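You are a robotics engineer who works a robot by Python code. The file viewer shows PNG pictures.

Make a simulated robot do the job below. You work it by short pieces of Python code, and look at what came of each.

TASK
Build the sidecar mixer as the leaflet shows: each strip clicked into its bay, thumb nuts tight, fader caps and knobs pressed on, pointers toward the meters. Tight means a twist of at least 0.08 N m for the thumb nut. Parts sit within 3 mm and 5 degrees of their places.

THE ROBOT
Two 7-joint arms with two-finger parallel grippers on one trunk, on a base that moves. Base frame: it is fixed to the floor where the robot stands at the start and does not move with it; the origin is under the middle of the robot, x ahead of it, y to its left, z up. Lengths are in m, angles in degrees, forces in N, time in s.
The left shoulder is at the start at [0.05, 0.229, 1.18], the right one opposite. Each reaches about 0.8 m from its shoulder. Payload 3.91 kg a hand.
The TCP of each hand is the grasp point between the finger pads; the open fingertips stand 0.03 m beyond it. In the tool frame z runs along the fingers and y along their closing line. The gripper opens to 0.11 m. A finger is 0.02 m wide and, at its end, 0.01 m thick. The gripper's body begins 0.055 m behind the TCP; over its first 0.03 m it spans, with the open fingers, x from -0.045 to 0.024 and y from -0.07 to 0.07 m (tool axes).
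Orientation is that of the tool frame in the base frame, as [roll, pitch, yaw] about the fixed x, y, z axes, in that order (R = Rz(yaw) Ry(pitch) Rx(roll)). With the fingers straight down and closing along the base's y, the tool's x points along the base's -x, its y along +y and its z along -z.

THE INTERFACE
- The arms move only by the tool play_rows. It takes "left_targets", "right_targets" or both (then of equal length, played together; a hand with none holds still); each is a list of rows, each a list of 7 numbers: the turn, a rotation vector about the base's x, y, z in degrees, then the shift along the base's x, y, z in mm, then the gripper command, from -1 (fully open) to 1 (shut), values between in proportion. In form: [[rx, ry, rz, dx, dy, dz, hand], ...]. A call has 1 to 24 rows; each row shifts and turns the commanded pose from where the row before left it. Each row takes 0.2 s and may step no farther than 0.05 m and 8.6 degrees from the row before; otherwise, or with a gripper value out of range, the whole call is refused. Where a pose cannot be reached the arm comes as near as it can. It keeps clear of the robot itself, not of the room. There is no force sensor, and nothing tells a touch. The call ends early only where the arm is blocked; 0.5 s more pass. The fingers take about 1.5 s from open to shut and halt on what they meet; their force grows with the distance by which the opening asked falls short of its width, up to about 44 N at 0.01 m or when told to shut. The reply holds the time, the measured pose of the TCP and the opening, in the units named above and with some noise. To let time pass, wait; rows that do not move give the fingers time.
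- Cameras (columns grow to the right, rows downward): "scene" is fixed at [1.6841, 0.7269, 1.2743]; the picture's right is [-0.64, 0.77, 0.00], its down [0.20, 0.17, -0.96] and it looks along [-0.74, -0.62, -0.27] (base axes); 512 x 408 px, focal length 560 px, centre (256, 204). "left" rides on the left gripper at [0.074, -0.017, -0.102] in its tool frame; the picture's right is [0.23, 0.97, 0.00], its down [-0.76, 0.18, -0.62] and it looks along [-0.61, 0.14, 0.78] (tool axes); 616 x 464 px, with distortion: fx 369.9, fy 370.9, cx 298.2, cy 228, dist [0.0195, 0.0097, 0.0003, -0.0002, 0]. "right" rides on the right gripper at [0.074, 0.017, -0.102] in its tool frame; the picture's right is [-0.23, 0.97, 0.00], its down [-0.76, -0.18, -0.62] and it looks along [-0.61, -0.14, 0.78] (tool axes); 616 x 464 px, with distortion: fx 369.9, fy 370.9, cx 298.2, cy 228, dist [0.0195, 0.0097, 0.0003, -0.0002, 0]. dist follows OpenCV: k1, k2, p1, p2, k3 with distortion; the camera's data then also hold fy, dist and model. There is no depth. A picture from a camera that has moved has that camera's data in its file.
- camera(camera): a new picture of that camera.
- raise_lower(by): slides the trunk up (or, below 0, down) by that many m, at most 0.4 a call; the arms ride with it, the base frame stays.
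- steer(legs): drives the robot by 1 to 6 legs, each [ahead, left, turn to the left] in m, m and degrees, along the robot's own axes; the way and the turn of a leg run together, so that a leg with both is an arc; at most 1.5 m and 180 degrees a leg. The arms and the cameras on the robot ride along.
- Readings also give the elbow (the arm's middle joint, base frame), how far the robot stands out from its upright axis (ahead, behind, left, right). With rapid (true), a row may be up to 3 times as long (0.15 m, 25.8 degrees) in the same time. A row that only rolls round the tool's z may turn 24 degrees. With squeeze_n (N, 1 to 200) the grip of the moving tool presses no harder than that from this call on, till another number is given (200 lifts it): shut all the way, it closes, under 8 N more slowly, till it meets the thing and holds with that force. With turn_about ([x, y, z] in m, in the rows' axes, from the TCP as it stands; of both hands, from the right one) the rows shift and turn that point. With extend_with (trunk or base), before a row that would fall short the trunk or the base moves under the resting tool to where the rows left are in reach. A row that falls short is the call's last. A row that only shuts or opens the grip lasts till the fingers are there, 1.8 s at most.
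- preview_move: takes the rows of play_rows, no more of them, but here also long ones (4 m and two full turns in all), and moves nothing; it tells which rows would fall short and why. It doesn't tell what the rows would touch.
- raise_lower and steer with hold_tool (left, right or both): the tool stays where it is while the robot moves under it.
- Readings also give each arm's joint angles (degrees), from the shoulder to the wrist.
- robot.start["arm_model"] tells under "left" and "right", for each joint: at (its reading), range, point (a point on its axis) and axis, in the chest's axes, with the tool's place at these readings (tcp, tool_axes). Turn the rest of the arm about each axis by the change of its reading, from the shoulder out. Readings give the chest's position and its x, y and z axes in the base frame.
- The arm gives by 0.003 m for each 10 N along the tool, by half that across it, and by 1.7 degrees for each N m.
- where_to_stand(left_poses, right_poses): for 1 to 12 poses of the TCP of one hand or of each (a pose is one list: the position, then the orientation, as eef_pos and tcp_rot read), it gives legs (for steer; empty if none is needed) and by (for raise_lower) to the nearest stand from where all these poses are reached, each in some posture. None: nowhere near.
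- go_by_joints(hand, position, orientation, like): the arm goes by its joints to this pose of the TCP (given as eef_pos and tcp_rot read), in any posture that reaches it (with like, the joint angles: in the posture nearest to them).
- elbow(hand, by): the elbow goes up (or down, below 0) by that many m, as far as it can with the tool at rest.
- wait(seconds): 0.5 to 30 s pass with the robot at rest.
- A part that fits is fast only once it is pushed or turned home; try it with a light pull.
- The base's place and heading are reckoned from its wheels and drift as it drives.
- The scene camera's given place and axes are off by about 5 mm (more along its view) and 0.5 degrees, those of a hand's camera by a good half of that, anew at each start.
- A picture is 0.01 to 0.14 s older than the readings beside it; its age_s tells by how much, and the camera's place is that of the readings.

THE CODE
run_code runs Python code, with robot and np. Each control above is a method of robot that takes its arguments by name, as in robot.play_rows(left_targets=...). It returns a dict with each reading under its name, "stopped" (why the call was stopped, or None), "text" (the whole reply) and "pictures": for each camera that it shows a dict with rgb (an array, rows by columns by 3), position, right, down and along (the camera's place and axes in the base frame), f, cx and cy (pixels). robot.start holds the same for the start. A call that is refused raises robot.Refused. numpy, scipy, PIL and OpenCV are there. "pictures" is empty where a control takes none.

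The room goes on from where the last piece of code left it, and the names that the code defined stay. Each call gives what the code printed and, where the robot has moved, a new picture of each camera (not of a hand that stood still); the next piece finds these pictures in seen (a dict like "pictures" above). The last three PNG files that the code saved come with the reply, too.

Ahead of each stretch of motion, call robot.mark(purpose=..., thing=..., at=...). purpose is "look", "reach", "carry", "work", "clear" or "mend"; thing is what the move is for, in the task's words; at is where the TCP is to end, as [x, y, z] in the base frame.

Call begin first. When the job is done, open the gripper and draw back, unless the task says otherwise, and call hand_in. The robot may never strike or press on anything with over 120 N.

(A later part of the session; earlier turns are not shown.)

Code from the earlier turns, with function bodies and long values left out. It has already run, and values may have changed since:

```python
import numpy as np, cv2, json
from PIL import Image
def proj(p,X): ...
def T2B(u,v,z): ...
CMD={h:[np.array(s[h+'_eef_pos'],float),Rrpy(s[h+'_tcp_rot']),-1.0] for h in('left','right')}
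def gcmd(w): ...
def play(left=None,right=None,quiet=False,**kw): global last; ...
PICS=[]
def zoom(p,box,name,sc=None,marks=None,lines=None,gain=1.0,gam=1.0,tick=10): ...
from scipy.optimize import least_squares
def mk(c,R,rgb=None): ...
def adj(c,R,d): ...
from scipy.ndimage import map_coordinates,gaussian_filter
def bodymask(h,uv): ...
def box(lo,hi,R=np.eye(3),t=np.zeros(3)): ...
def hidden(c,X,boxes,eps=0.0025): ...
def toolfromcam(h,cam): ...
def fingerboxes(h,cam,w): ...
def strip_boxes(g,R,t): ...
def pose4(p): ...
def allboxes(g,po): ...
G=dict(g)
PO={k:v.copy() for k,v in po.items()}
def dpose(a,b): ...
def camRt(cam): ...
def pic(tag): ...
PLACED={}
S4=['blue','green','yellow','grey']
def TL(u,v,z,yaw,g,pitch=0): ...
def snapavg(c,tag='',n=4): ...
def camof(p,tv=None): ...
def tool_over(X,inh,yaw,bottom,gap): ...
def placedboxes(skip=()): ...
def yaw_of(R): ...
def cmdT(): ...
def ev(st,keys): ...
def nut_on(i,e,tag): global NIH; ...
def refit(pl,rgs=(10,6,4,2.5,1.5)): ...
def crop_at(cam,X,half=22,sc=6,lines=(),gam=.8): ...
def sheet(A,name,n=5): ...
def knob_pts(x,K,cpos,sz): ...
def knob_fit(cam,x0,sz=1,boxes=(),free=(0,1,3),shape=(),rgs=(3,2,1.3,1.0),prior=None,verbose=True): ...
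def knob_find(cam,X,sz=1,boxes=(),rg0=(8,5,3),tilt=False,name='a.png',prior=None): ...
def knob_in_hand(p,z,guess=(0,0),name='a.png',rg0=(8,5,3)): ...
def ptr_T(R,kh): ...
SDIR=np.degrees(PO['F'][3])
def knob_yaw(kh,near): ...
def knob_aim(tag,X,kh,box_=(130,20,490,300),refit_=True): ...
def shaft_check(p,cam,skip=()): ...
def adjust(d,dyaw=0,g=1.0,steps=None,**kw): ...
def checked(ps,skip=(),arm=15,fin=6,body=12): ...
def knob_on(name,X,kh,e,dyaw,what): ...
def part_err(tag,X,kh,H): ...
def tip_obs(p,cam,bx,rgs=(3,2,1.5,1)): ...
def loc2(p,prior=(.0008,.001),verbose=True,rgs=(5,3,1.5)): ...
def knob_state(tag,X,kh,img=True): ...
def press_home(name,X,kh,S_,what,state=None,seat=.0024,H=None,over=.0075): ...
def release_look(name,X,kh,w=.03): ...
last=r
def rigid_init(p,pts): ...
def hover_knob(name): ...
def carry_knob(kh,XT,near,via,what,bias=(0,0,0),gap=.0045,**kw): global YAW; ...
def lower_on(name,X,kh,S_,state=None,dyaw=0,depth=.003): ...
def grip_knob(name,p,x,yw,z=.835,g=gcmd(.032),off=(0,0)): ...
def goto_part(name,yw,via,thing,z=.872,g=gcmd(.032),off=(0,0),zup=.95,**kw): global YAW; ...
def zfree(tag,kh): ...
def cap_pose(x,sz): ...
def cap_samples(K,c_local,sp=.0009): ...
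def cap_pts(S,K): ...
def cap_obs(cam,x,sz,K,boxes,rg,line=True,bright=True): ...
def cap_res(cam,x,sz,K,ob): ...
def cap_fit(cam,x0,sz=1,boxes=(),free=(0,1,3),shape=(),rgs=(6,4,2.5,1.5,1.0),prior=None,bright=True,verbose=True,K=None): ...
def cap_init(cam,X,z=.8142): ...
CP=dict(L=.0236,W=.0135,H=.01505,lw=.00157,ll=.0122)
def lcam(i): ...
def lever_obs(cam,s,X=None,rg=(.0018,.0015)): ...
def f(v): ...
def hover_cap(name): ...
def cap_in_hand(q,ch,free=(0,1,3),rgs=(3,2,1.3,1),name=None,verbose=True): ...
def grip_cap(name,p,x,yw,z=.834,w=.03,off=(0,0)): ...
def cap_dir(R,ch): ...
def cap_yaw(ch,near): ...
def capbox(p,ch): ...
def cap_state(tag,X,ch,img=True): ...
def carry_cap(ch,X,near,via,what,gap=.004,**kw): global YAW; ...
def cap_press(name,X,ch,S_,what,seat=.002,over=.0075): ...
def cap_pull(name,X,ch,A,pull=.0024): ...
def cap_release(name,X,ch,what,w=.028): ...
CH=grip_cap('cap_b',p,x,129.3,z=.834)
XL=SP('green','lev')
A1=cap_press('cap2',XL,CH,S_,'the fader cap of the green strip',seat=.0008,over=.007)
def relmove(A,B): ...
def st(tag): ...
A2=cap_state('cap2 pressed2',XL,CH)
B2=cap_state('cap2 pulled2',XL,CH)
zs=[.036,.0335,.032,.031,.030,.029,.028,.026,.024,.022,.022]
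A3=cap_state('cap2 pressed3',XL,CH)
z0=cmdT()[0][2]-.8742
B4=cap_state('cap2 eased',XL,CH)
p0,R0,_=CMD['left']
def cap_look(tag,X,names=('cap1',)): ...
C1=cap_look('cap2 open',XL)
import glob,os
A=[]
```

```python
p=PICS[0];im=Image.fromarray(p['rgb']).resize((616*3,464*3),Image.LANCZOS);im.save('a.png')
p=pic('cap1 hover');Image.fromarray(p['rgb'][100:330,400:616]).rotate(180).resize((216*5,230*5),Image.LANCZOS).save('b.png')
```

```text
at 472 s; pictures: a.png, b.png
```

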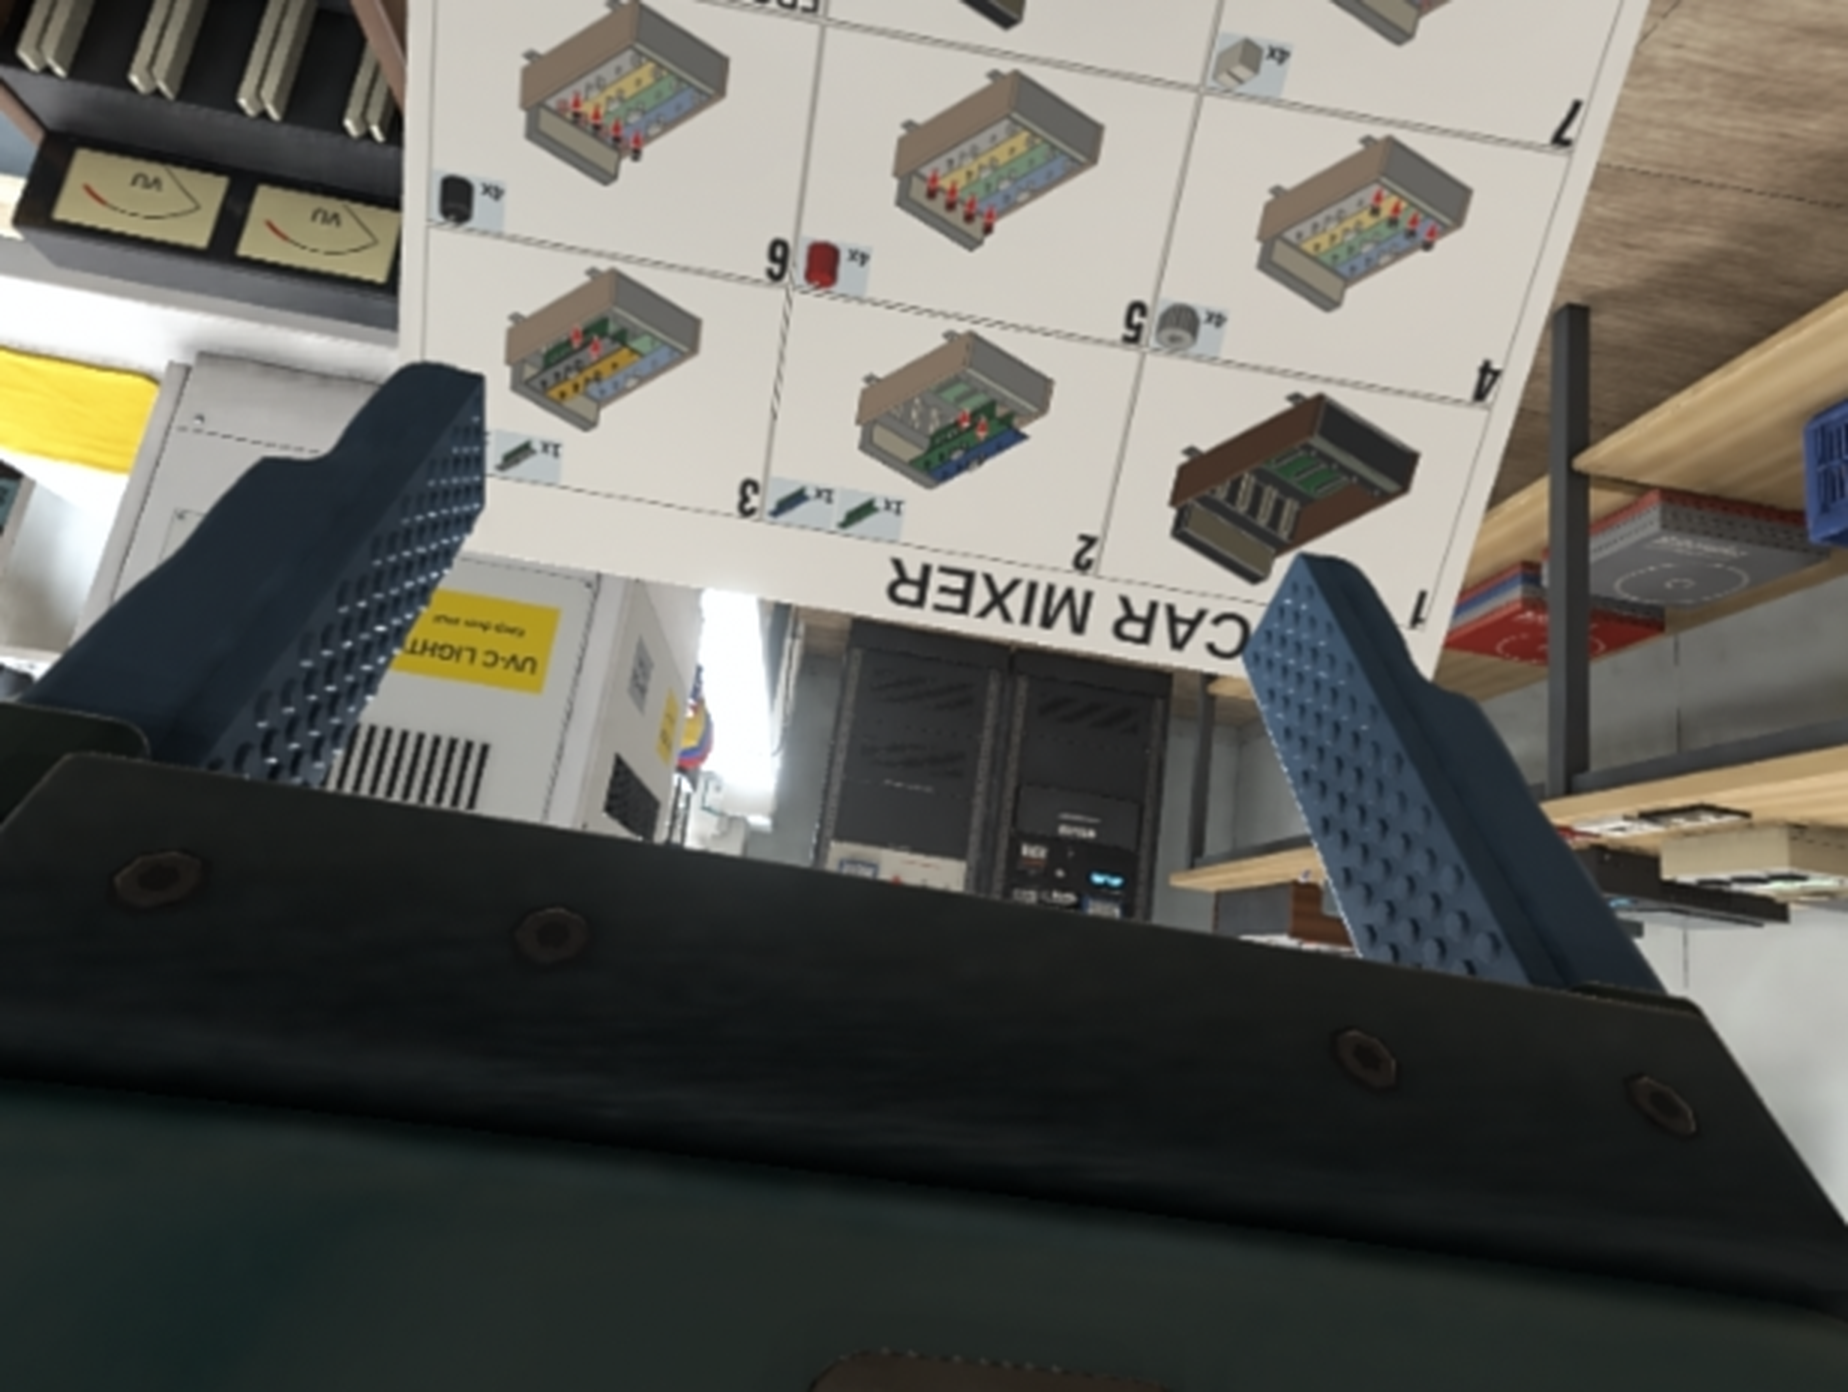

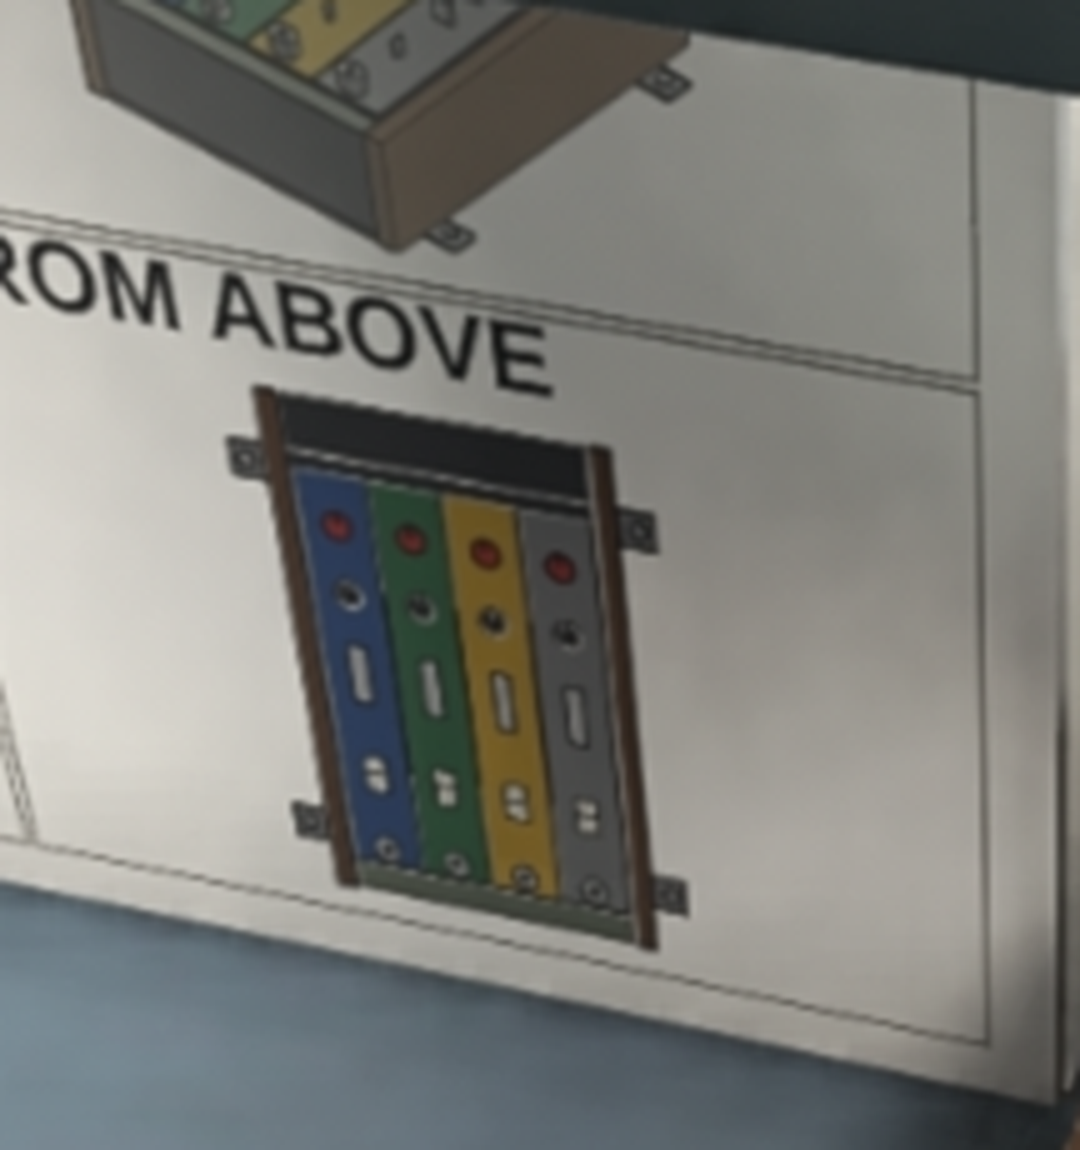

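```python
robot.mark(purpose='mend',thing='fader cap of the green strip: turn it end for end',at=list(T2B(XL[0],XL[1],.8742+.05)))
p0,R0,_=CMD['left'];play(left=[(p0,R0,1.0)],squeeze_n=40,quiet=True)
q=snapavg('left','cap2 regrip',n=6);tv=loc2(dict(q,occ=C1['p']['occ']),verbose=False)[1];zz=tv[0][2]-.8742-.0014-CP['H'];print('z in hand',zz)
CH=cap_in_hand(q,np.r_[-.0013,0,zz,0,0,0],rgs=(4,3,2,1.3,1),name='c.png');cap_in_hand(q,CH,free=(0,1,2,3),rgs=(1.5,1))
YAW=yaw_of(cmdT()[1]);YAW+=360*(YAW<0);Y2=cap_yaw(CH,0);t0=cmdT()[0];t,R=tool_over(XL,CH[:3],Y2,CH[2]+CP['H'],.002);print(YAW,Y2,t0,t)
zt=t0[2]+.018
ps=[TL(t0[0],t0[1],t0[2]+.008,YAW,1.),TL(t0[0],t0[1],zt,YAW,1.)]+[TL(t0[0],t0[1],zt,YAW-k*23.5,1.) for k in range(1,8)]
yl=YAW-7*23.5;ps+=[TL((t0[0]+t[0])/2,(t0[1]+t[1])/2,zt-.002,(yl+Y2)/2,1.),TL(t[0],t[1],zt-.004,Y2,1.),TL(t[0],t[1],t[2],Y2,1.)]
o=checked(ps);print(yl-Y2)
```

```text
z in hand 0.0218201272272018
cap [-0.7  -0.14 21.82] ang 0.0 tilt [0. 0.] {} n [72 23  2] med px 0.13
cap [-0.81 -0.1  22.02] ang -0.0 tilt [0. 0.] {} n [72 23  2] med px 0.13
178.74436680228328 -1.138775759746693 [ 0.1055 -0.5358  0.9112] [ 0.1032 -0.5379  0.9246]
sim: arm 53 fingers (17, 'cap1') body (74, 'leaflet') joint margin 24 ok True end [71, 55, -101, 119, -114, 73, -56] [ 0.251 -0.294  1.21 ]
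15.383142562029974
at 473 s; pictures: scene, left, c.png
```

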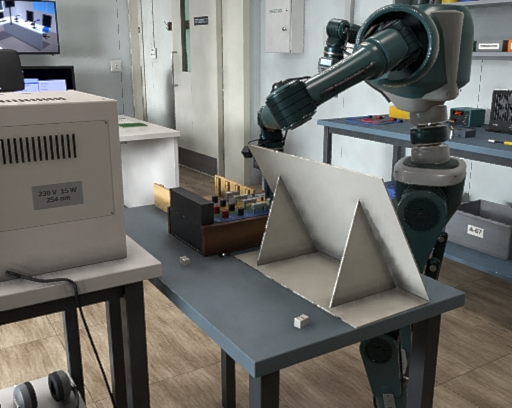

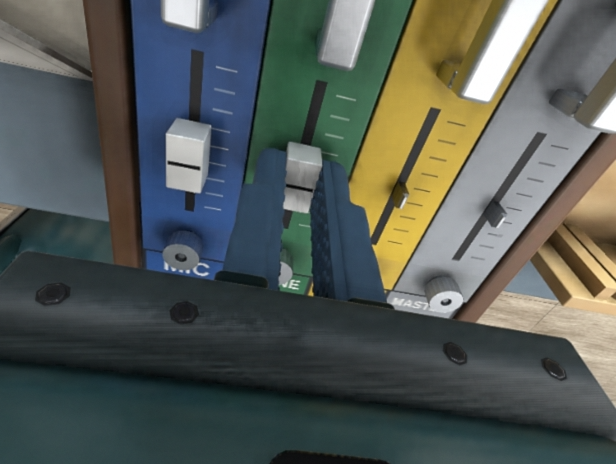

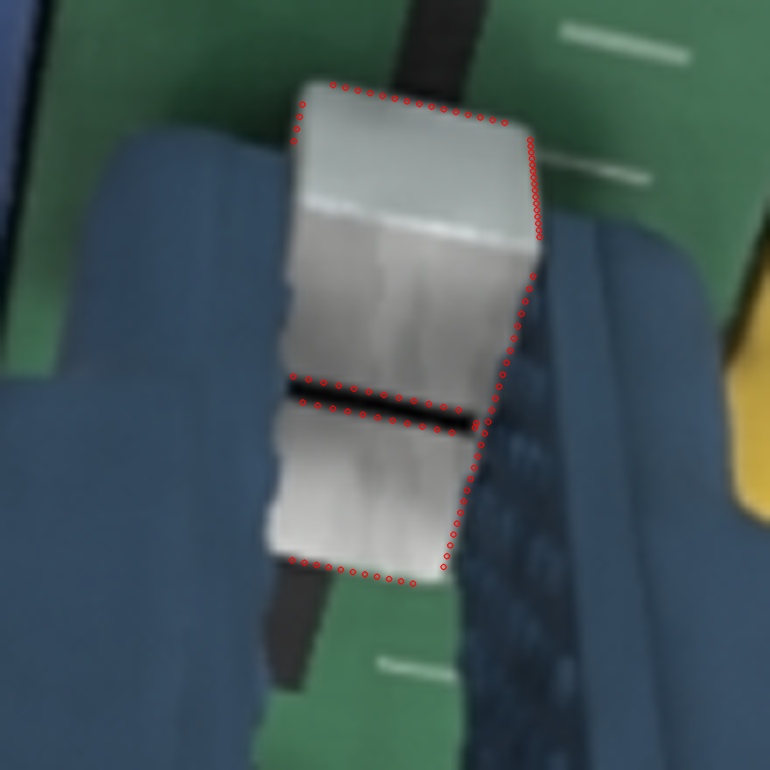

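```python
Q0=cap_state('cap2 regrip',XL,CH,img=False)
adjust((0,0,.003),quiet=True);Q1=cap_state('cap2 lift3',XL,CH);print(relmove(Q0,Q1))
```

```text
cap2 regrip e [  0.05   0.56 -10.12] ang -0.2 | if on axis: above plate 1.14 in hand [-0.87 -0.1  22.1 ] | seen at [-0.7  -0.14 21.82] tcp 38.28 vis-cmd [-0.83 -2.03  1.28  0.2   0.1  -0.12] vis-meas [ 0.11 -0.07 -0.96] 
   levers seen off [('yellow', [0.66, 0.13], 169), ('grey', [-0.16, 0.04], 109)]
cap2 lift3 e [-0.12  0.54 -8.17] ang -0.3 | if on axis: above plate 3.32 in hand [-0.73 -0.13 21.86] | seen at [-0.7  -0.14 21.82] tcp 40.23 vis-cmd [-0.95 -2.03  0.23  0.18  0.18 -0.12] vis-meas [-1.05 -0.43 -0.81] 
   levers seen off [('yellow', [-0.18, 0.19], 196), ('grey', [-0.11, 0.06], 128)]
(array([-0.12,  0.  ,  2.02]), array([-0.01, -0.  , -0.01]), 19834, 0.69)
at 473 s; pictures: scene, a.png
```

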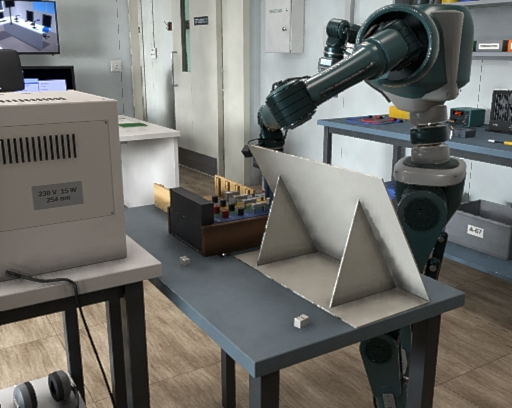

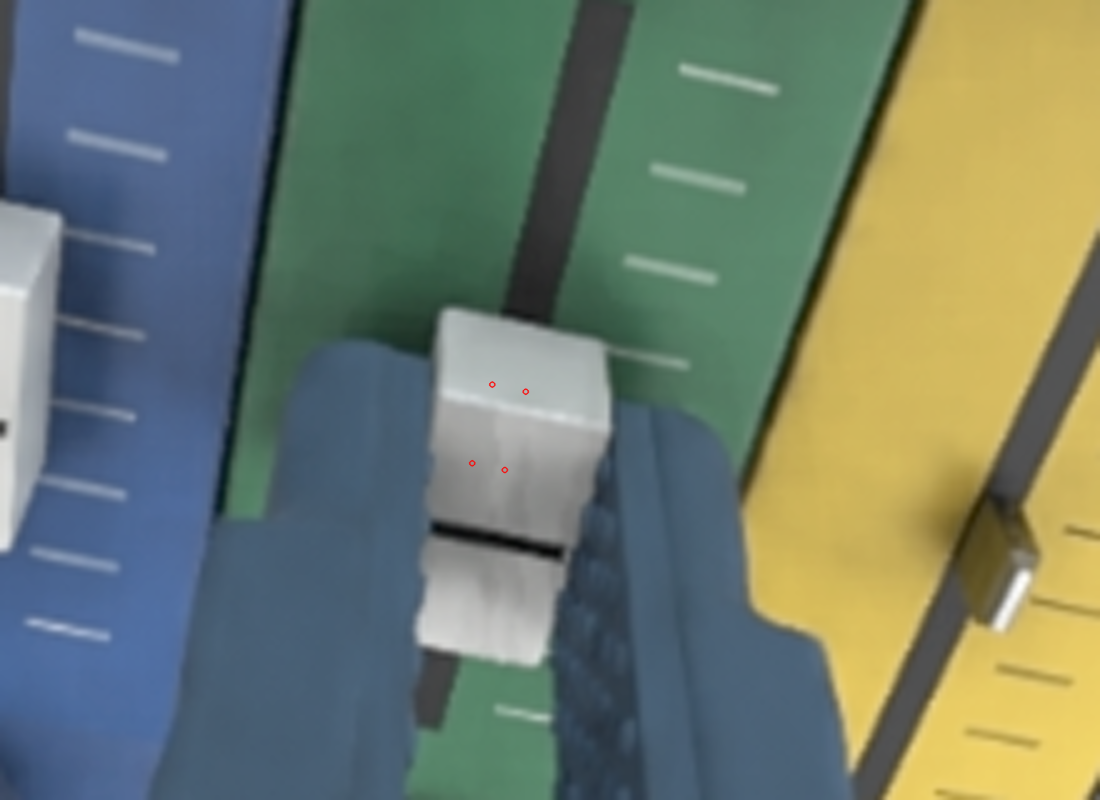

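```python
play(left=ps[1:]);YAW=Y2
S_=cap_state('cap2 flip hover',XL,CH)
```

```text
left t 475.5 pos [ 0.5329 -0.1777  0.9255] T [ 0.1043 -0.5396  0.9248] err mm [ 0.5 -2.   0.2] deg [ 0.03  0.09 -0.12] open 0.0132 q [70.2, 54.3, -100.5, 118.7, -113.8, 73.0, -56.3] elbowT [ 0.252 -0.292  1.211] stop None
cap2 flip hover e [ 0.8  -0.92  2.54] ang -0.3 | if on axis: above plate 15.06 in hand [-0.08 -0.39 20.83] | seen at [-0.68 -0.25 21.82] tcp 50.94 vis-cmd [ 0.85 -0.73  0.54 -0.14  0.03  0.11] vis-meas [-0.27  0.98  0.3 ] 
   levers seen off [('yellow', [-0.0, 0.07], 77), ('grey', [0.26, 0.13], 76)]
at 475 s; pictures: scene, left, a.png
```

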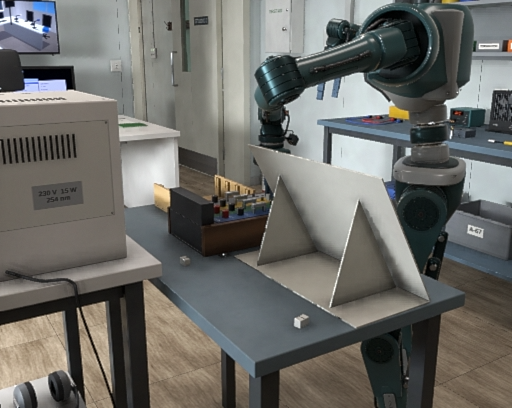

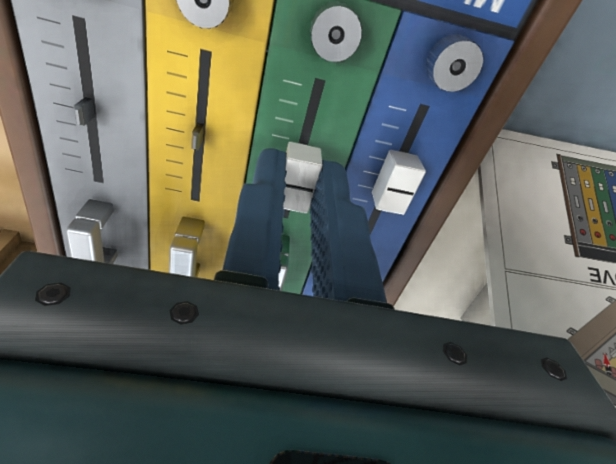

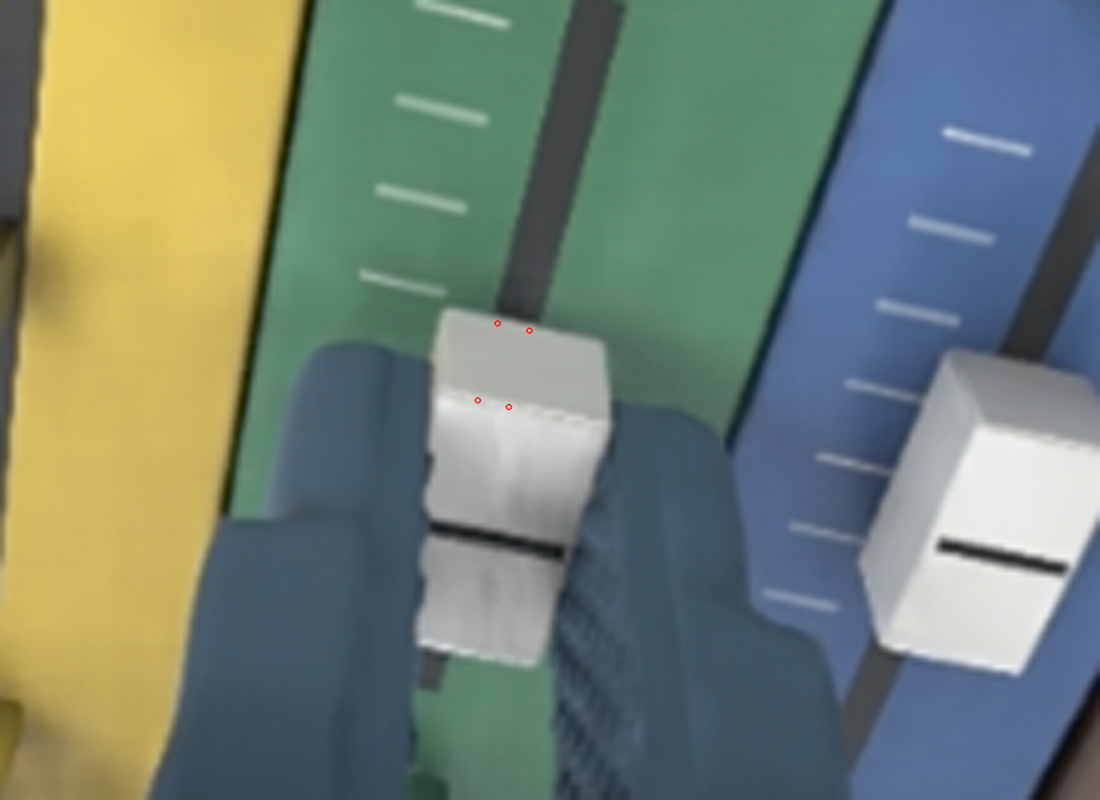

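```python
e=S_['e']-[.0001,.0001,0];d=-e[:2]*.9
adjust(None,dyaw=.2,steps=[(d[0],d[1],-.001),(d[0],d[1],-(e[2]+.0033))],quiet=True)
S_=cap_state('cap2 flip on',XL,CH)
```

```text
cap2 flip on e [-0.24  0.17 -3.22] ang -0.2 | if on axis: above plate 7.99 in hand [-0.87 -0.21 22.13] | seen at [-0.68 -0.25 21.82] tcp 45.17 vis-cmd [ 0.4  -0.51  0.62 -0.21 -0.02  0.02] vis-meas [-0.14 -0.43 -0.27] 
   levers seen off [('yellow', [0.27, 0.08], 78), ('grey', [0.28, 0.13], 83)]
at 476 s; pictures: scene, left, a.png
```

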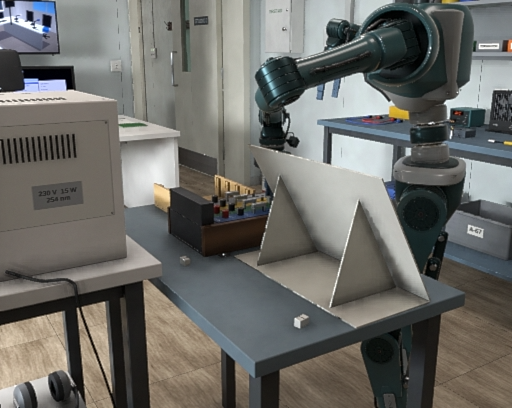

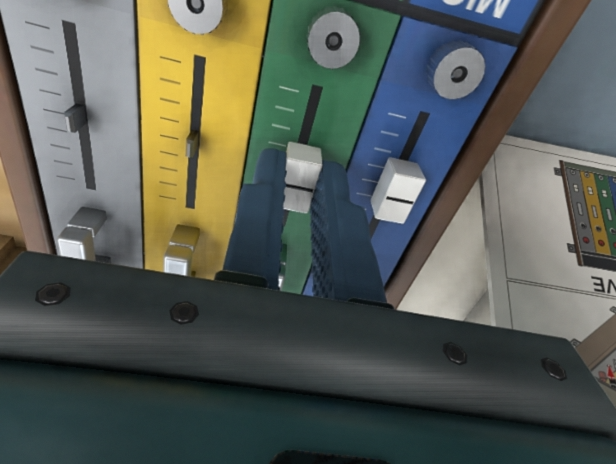

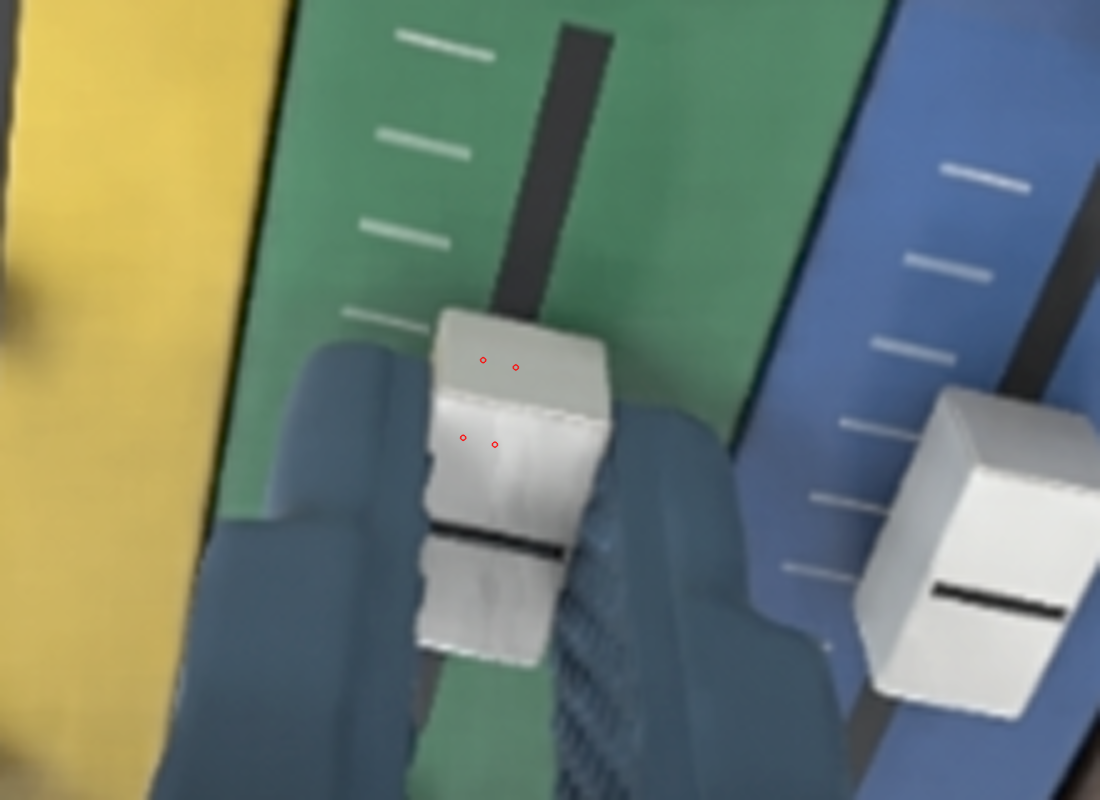

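```python
A1=cap_press('cap2f',XL,CH,S_,'the fader cap of the green strip',seat=.0008,over=.0065)
B1=cap_pull('cap2f',XL,CH,A1,pull=.0033);print(relmove(A1,B1))
```

```text
cap2f pressed e [ -0.28   0.05 -10.34] ang -0.0 | if on axis: above plate 0.67 in hand [-1.01 -0.16 22.34] | seen at [-0.69 -0.23 21.82] tcp 38.06 vis-cmd [ 0.18 -0.61  7.51 -0.26 -0.29  0.14] vis-meas [-0.09 -0.44 -1.08] 
   levers seen off [('yellow', [0.5, 0.07], 86), ('grey', [0.11, 0.12], 79)]
bottom above plate 1.19, load about 23 N
cap2f pulled e [-0.48  0.24 -8.52] ang -0.0 | if on axis: above plate 2.27 in hand [-1.14 -0.15 22.56] | seen at [-0.69 -0.26 21.82] tcp 39.87 vis-cmd [ 0.02 -0.41 -0.87 -0.23 -0.23  0.16] vis-meas [-0.68 -0.49  0.24] 
   levers seen off [('yellow', [0.33, 0.07], 83), ('grey', [0.24, 0.15], 79)]
rose 1.82 mm, pull about 5 N
(array([-0.19,  0.21,  1.82]), array([0.04, 0.04, 0.01]), 18836, 0.78)
at 477 s; pictures: scene, left, a.png
```

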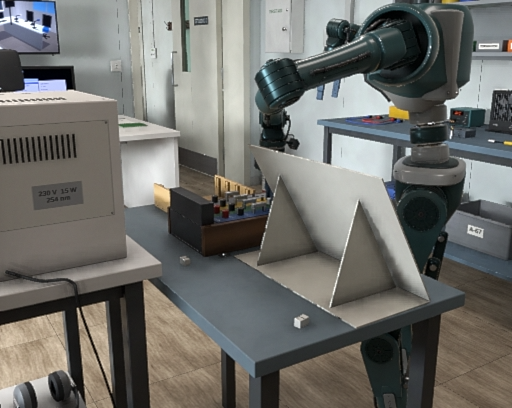

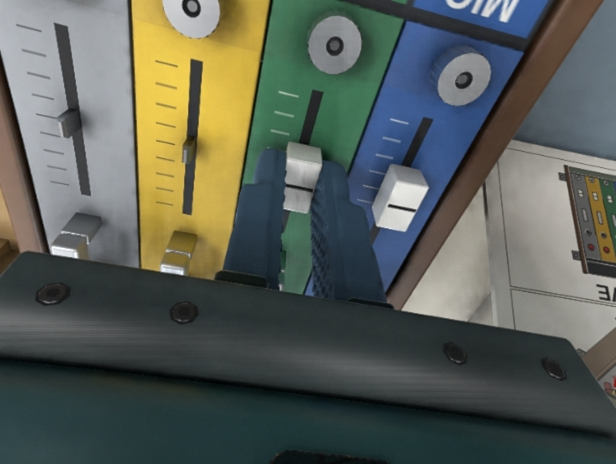

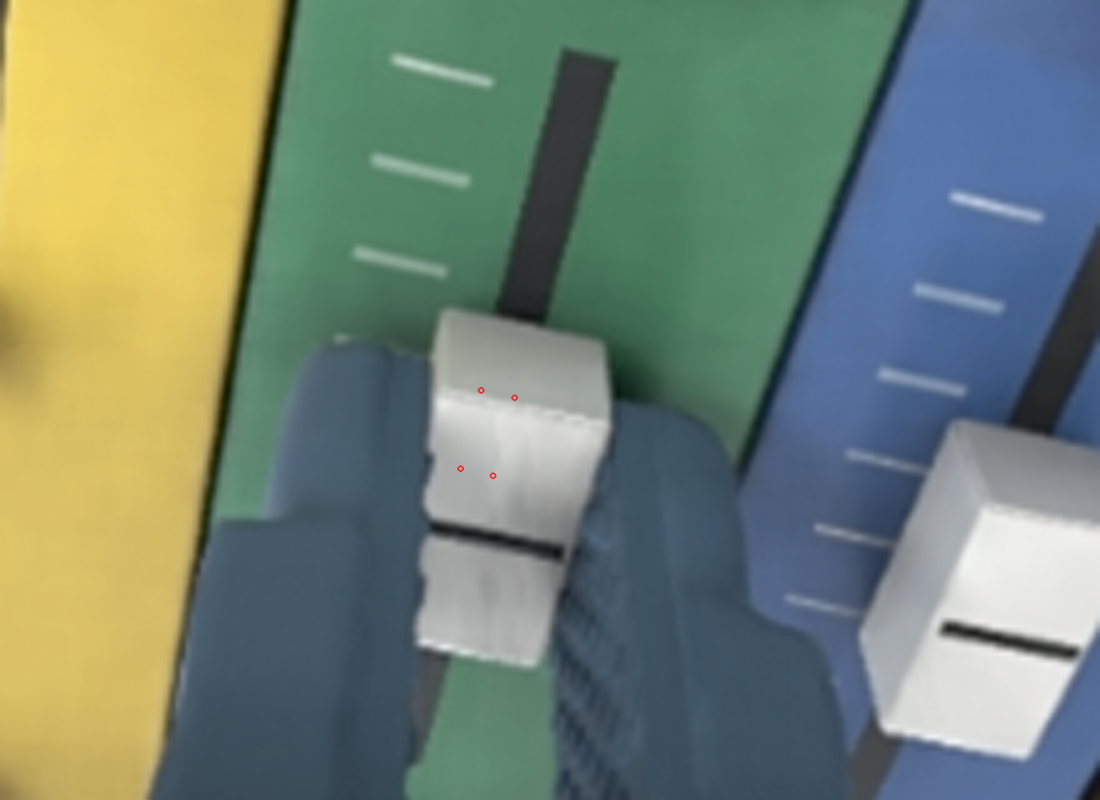

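```python
robot.mark(purpose='mend',thing='fader cap of the green strip: see whether it holds',at=list(CMD['left'][0]))
p0,R0,_=CMD['left'];play(left=[(p0,R0,gcmd(.02))],quiet=True)
C2=cap_look('cap2f open',XL);print(relmove(B1,C2))
def relmove2(A,B,x0=.10,x1=.25):
    ca=A['cam'];pa,pb=A['p'],B['p'];Rf,tf=pose4(PO['F'])
    Xs=np.array([(x,y,0) for x in np.arange(x0,x1,.0006) for y in np.arange(-.091,.091,.0006)])@Rf.T+tf;Xs[:,2]=.8742
    ua=proj(ca,Xs);bx=fingerboxes('left',ca,pa['w']+.003)+pa['occ']+allboxes(G,PO)[:0]+[b for s in S4 for b in strip_boxes(G,*pose4(PO[s]))[1:2]+strip_boxes(G,*pose4(PO[s]))[3:]]
    bx=[(lo-.002,hi+.002,R,t) for lo,hi,R,t in bx]
    ok=((Xs-ca['position'])@ca['along']>.05)&(ua[:,0]>12)&(ua[:,0]<604)&(ua[:,1]>12)&bodymask('left',ua+[0,10])&~hidden(ca['position'],Xs,bx,eps=0)
    def hp(p): im=p['rgb'].astype(float).mean(2);return gaussian_filter(im,.9)-gaussian_filter(im,4)
    ia,ib=hp(pa),hp(pb);va=map_coordinates(ia,[ua[ok,1],ua[ok,0]],order=1);k=np.abs(va)>2;Xs=Xs[ok][k];va=va[k];c,R=camRt(ca)
    def f(x): u=proj(mk(*adj(c,R,x)),Xs);return (map_coordinates(ib,[u[:,1],u[:,0]],order=1)-va)/3
    so=least_squares(f,np.zeros(6),loss='cauchy',x_scale=.001)
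    tb=toolfromcam('left',mk(*adj(c,R,so.x)));ta=toolfromcam('left',ca);ih=np.array([0,0,.028])
    return ((tb[0]+tb[1]@ih-ta[0]-ta[1]@ih)*1000).round(2),len(va)
for a,b in [('g3 p2','g3 p3'),('g3 p3','g3 pull'),('g3 pull','g3 pull2')]+[(n+' pressed',n+' pulled') for n in ['red2','red4','red1','bla1','bla2','bla3','bla4']]:
    print(a,b,relmove2(st(a),st(b)))
```

```text
tcp 41.87 [-0.76 -0.59  1.13 -0.21 -0.24  0.18]
this z fixed [-0.33  0.02  0.  ] z free [-0.34  0.01  0.02] ang -0.2 all free [-0.23  0.1  -0.18] [-0.8 -0.1]
cap1 z fixed [-0.3  -0.49  0.  ] z free [-0.17 -0.38 -0.23] ang 0.1 all free [-0.74 -0.97  0.69] [ 1.3 -0.7]
(array([-0.77, -0.17,  1.99]), array([0.04, 0.06, 0.03]), 19526, 0.79)
g3 p2 g3 p3 (array([ 0.01, -0.  , -0.02]), 12141)
g3 p3 g3 pull (array([ 0.03, -0.01,  0.08]), 12127)
g3 pull g3 pull2 (array([-0.  ,  0.  ,  0.02]), 12126)
red2 pressed red2 pulled (array([ 0.04, -0.12,  0.3 ]), 11988)
red4 pressed red4 pulled (array([0.02, 0.02, 0.06]), 10240)
red1 pressed red1 pulled (array([0.02, 0.26, 0.38]), 5887)
bla1 pressed bla1 pulled (array([ 0.29, -0.1 ,  0.36]), 7153)
bla2 pressed bla2 pulled (array([-0.02,  0.28,  0.34]), 11024)
bla3 pressed bla3 pulled (array([-0.  ,  0.21,  0.33]), 10652)
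bla4 pressed bla4 pulled (array([-0.15,  0.19,  0.36]), 9287)
at 479 s; pictures: scene, left, b.png
```

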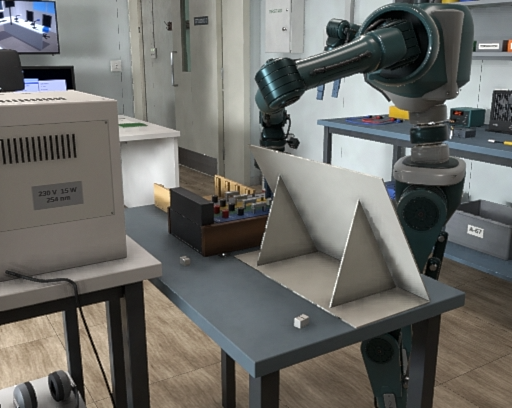

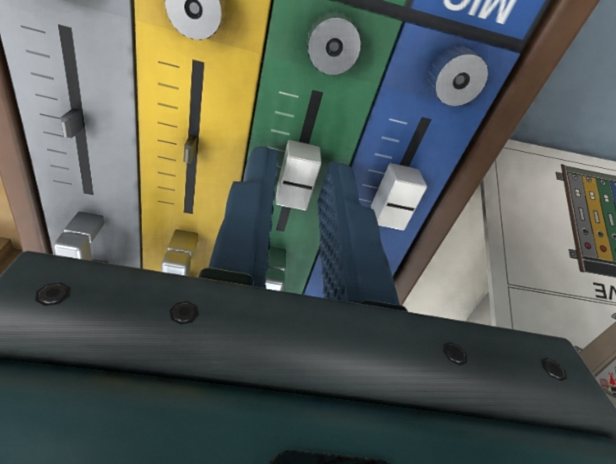

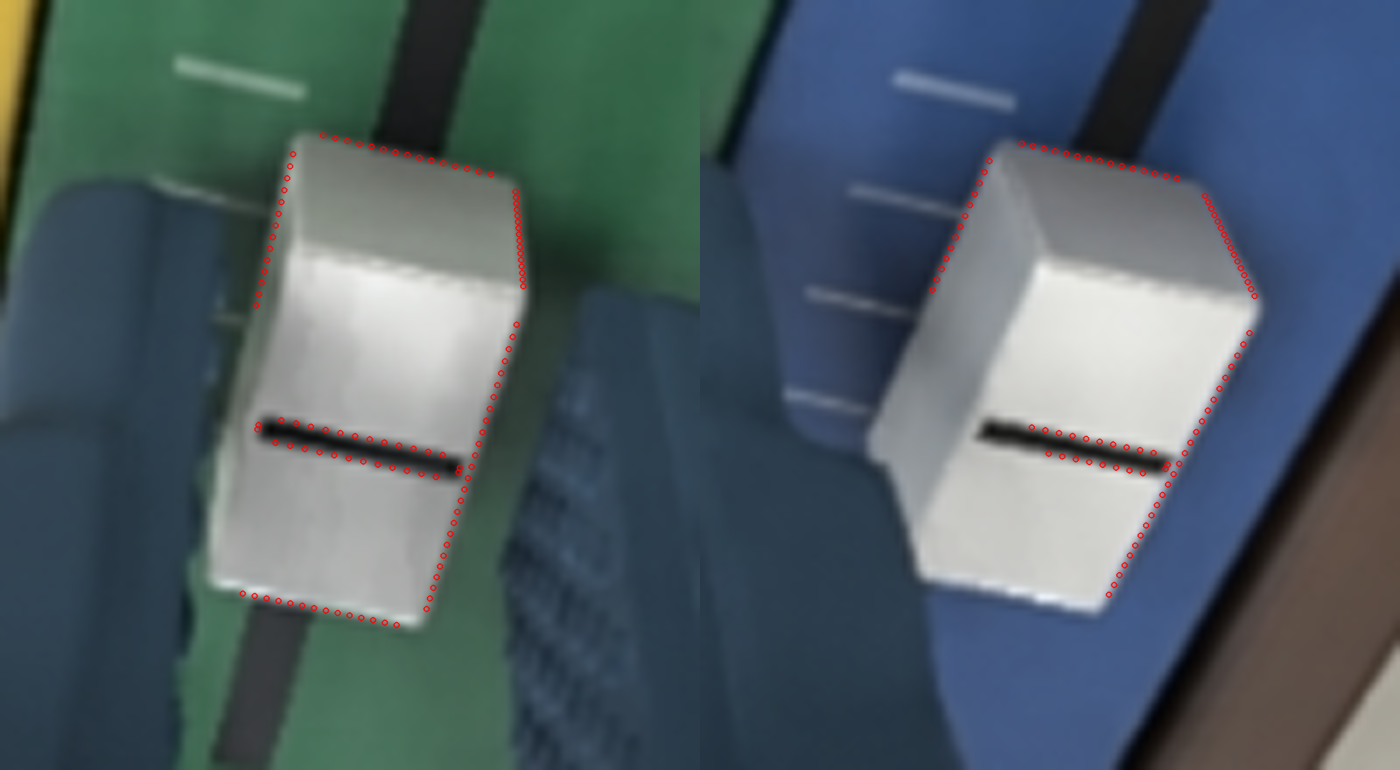

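```python
def strip_rise(A,B):
    ca=A['cam'];pa,pb=A['p'],B['p'];out={}
    def hp(p): im=p['rgb'].astype(float).mean(2);return gaussian_filter(im,.9)-gaussian_filter(im,4)
    ia,ib=hp(pa),hp(pb);c,R=camRt(ca);D={}
    bx=fingerboxes('left',ca,max(pa['w'],pb['w'])+.003)+fingerboxes('left',ca,min(pa['w'],pb['w']))+pa['occ']+[b for s in S4 for b in strip_boxes(G,*pose4(PO[s]))[1:2]+strip_boxes(G,*pose4(PO[s]))[3:]];bx=[(lo-.002,hi+.002,R_,t) for lo,hi,R_,t in bx]
    for s in S4:
        Rs,ts=pose4(PO[s]);Xs=np.array([(x,y,0) for x in np.arange(.012,.098,.0004) for y in np.arange(-.018,.018,.0004)])@Rs.T+ts;ua=proj(ca,Xs)
        ok=(ua[:,0]>12)&(ua[:,0]<604)&(ua[:,1]>12)&bodymask('left',ua+[0,10])&~hidden(ca['position'],Xs,bx,eps=0);va=map_coordinates(ia,[ua[ok,1],ua[ok,0]],order=1);k=np.abs(va)>3;D[s]=(Xs[ok][k],va[k])
    def res(x,s,dz=0): u=proj(mk(*adj(c,R,x)),D[s][0]+[0,0,dz]);return (map_coordinates(ib,[u[:,1],u[:,0]],order=1)-D[s][1])/3
    cb=B['cam'];Xa=np.vstack([D[s][0][::40] for s in S4]);x0=least_squares(lambda x:(proj(mk(*adj(c,R,x)),Xa)-proj(cb,Xa)).ravel(),np.zeros(6),x_scale=.001).x
    for s in S4:
        if len(D[s][1])<100: continue
        x=least_squares(lambda x:np.concatenate([res(x,o) for o in S4 if o!=s]),x0,loss='cauchy',x_scale=.001).x
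        zs=np.arange(-.002,.0021,.00005);out[s]=(round(zs[np.argmin([np.log1p(res(x,s,z)**2).sum() for z in zs])]*1000,2),len(D[s][1]))
    return out
print('flip pressed->pulled',strip_rise(A1,B1));print('flip pulled->open',strip_rise(B1,C2))
print('first pressed2->pulled2',strip_rise(A2,B2))
A=[]
for S__ in (A1,B1,C2): A.append(zoom(S__['cam'],(240,20,400,240),None,sc=3,tick=0))
sheet(A,'a.png',3)
```

```text
flip pressed->pulled {'blue': (np.float64(-0.05), 1952), 'green': (np.float64(0.05), 1707), 'yellow': (np.float64(-0.0), 5866), 'grey': (np.float64(-0.05), 5639)}
flip pulled->open {'blue': (np.float64(-0.0), 1889), 'green': (np.float64(-0.0), 1822), 'yellow': (np.float64(-0.0), 5061), 'grey': (np.float64(0.1), 5692)}
first pressed2->pulled2 {'blue': (np.float64(-0.05), 2831), 'green': (np.float64(0.05), 1968), 'yellow': (np.float64(0.05), 3422), 'grey': (np.float64(-0.05), 7524)}
at 479 s; pictures: a.png
```

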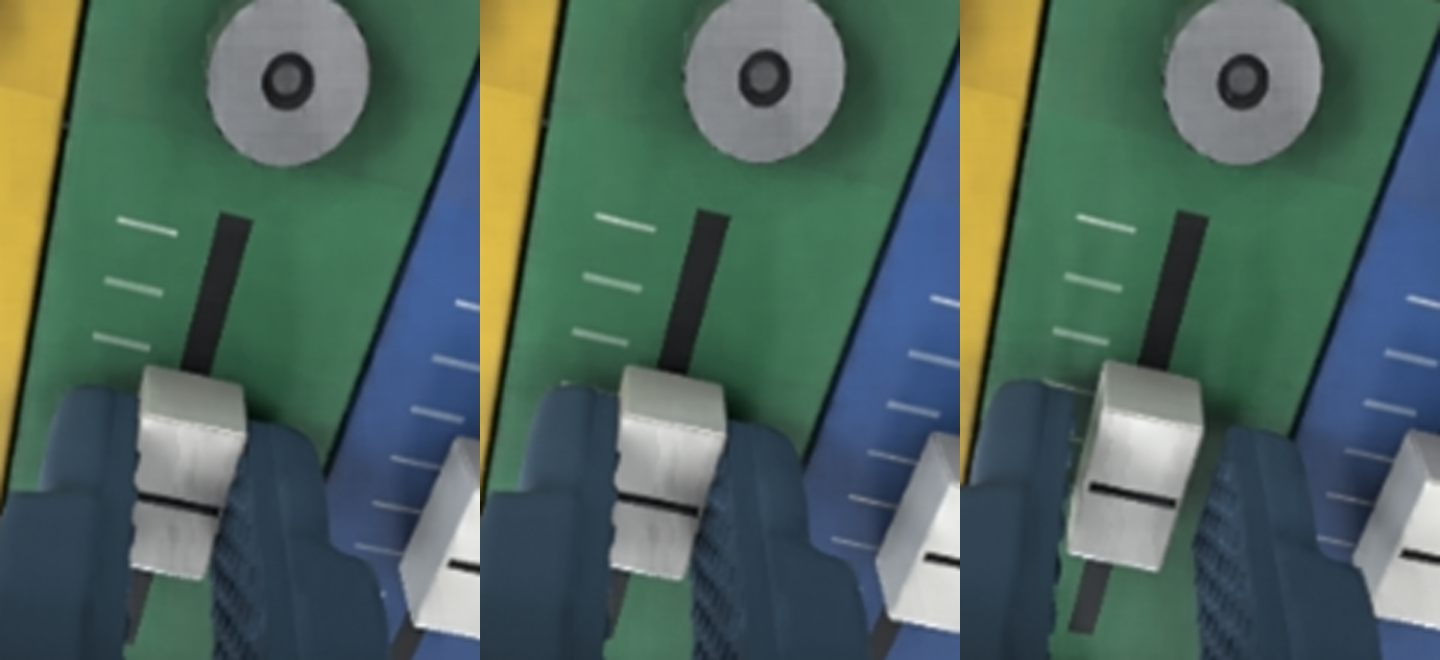

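```python
robot.mark(purpose='mend',thing='fader cap of the green strip: press it home in steps',at=list(T2B(XL[0],XL[1],.8742+.038)))
adjust(None,g=gcmd(.02),steps=[(.0005,.0003,-.0045)],quiet=True)
p0,R0,_=CMD['left'];play(left=[(p0,R0,1.0)],squeeze_n=40,quiet=True)
q=snapavg('left','cap2 regrip2',n=6);tv=loc2(dict(q,occ=C1['p']['occ']),verbose=False)[1];zz=tv[0][2]-.8742-.0015-CP['H'];print('z in hand',zz)
CH=cap_in_hand(q,np.r_[-.001,0,zz,0,0,0],rgs=(4,3,2,1.3,1));cap_in_hand(q,CH,free=(0,1,2,3),rgs=(1.5,1))
import io,contextlib
def quiet_state(tag):
    with contextlib.redirect_stdout(io.StringIO()): return cap_state(tag,XL,CH,img=False)
LOG=[quiet_state('c2 s0')]
def report():
    a,b=LOG[0],LOG[-1];m,r,_,_=relmove(a,b);dc=(b['p']['cmdT'][0]-a['p']['cmdT'][0])*1000
    print('cmd',dc.round(2),'moved',m,'rot',r,'spring mm',(m-dc).round(2),'in hand',(b['x'][:2]*1000).round(2),'e',(b['e']*1000).round(2),'vc',b['vc'][:3])
def stepz(dz,dx=0,dy=0):
    adjust((dx,dy,dz),quiet=True);LOG.append(quiet_state('c2 s%d'%len(LOG)));report()
print(LOG[0]['e'],LOG[0]['vc'])
stepz(-.0015);stepz(-.0015)
```

```text
z in hand 0.021249850034042513
cap [-1.44 -0.22 21.25] ang 0.4 tilt [0. 0.] {} n [71 22  2] med px 0.16
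cap [-1.62 -0.17 21.55] ang 0.4 tilt [0. 0.] {} n [71 22  2] med px 0.14
[-0.0003  0.0001 -0.01  ] [-1.04 -0.9   1.56 -0.19 -0.24  0.19]
cmd [ 0.   0.  -1.5] moved [ 0.09  0.02 -0.18] rot [-0.07  0.03 -0.02] spring mm [0.09 0.02 1.32] in hand [-1.44 -0.25] e [ -0.21   0.08 -10.16] vc [-0.96 -0.9   2.91]
cmd [ 0.  0. -3.] moved [ 0.21  0.08 -0.36] rot [-0.12  0.01 -0.01] spring mm [0.21 0.08 2.64] in hand [-1.44 -0.26] e [ -0.07   0.13 -10.35] vc [-0.82 -0.8   4.22]
at 481 s; pictures: scene, left
```

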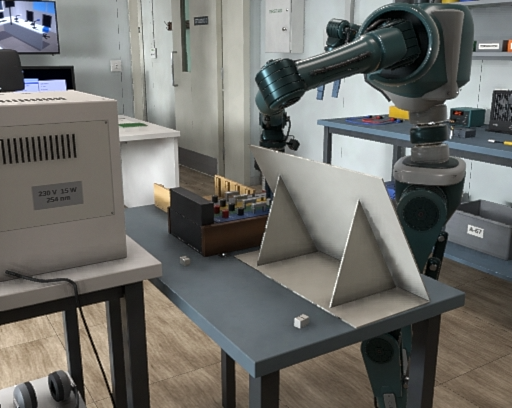

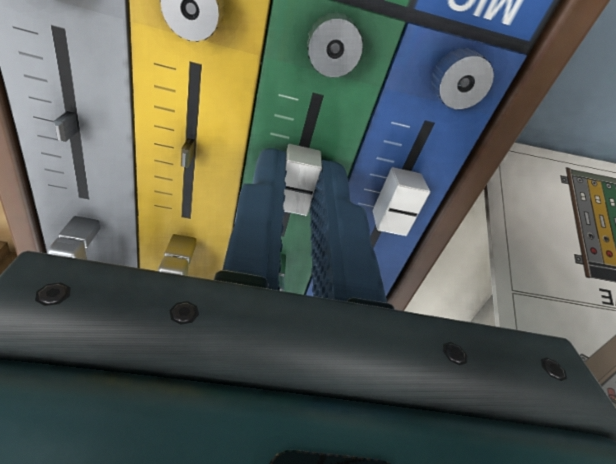

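```python
stepz(-.0015);stepz(-.0015);stepz(-.002);stepz(-.002)
```

```text
cmd [ 0.   0.  -4.5] moved [ 0.24 -0.02 -0.49] rot [-0.01 -0.02  0.  ] spring mm [ 0.24 -0.02  4.01] in hand [-1.44 -0.23] e [ -0.05   0.07 -10.51] vc [-0.8  -0.96  5.57]
cmd [ 0.  0. -6.] moved [ 0.26 -0.09 -0.3 ] rot [-0.07  0.01  0.01] spring mm [ 0.26 -0.09  5.7 ] in hand [-1.44 -0.23] e [ -0.03  -0.01 -10.3 ] vc [-0.78 -0.98  7.28]
cmd [ 0.  0. -8.] moved [ 0.26 -0.08 -0.31] rot [-0.14 -0.   -0.03] spring mm [ 0.26 -0.08  7.69] in hand [-1.44 -0.24] e [ -0.03  -0.02 -10.31] vc [-0.79 -0.94  9.27]
cmd [  0.   0. -10.] moved [ 0.26 -0.08 -0.31] rot [-0.2   0.01 -0.03] spring mm [ 0.26 -0.08  9.69] in hand [-1.44 -0.23] e [ -0.02  -0.02 -10.31] vc [-0.78 -0.91 11.26]
at 482 s; pictures: scene
```

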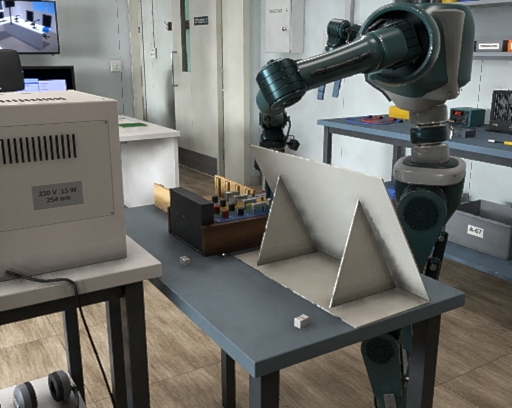

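```python
stepz(.006);stepz(.0065)
```

```text
cmd [ 0.  0. -4.] moved [ 0.26 -0.09 -0.29] rot [-0.07  0.04 -0.03] spring mm [ 0.26 -0.09  3.71] in hand [-1.44 -0.24] e [ -0.02  -0.02 -10.28] vc [-0.78 -1.    5.3 ]
cmd [0.  0.  2.5] moved [ 0.6  -0.16  2.13] rot [-0.05 -0.06  0.02] spring mm [ 0.6  -0.16 -0.37] in hand [-1.44 -0.26] e [ 0.32 -0.1  -7.88] vc [-0.44 -1.06  1.2 ]
at 483 s; pictures: scene
```

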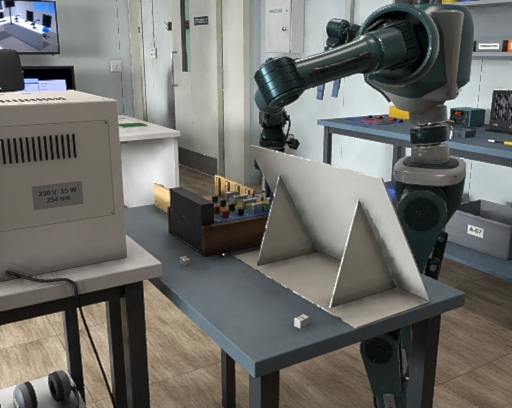

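```python
adjust(None,steps=[(0,0,-.004),(0,0,-.0068),(0,0,-.008)]+[(0,0,-.008)]*4,quiet=True);LOG.append(quiet_state('c2 s%d'%len(LOG)));report();print(last['time'] if 'time' in last else '')
```

```text
cmd [ 0.   0.  -5.5] moved [ 0.59 -0.77 -0.58] rot [ 0.02 -0.12  0.03] spring mm [ 0.59 -0.77  4.92] in hand [-1.44 -0.24] e [  0.32  -0.68 -10.59] vc [-0.5  -1.71  6.48]
484.7
at 485 s; pictures: scene, left
```

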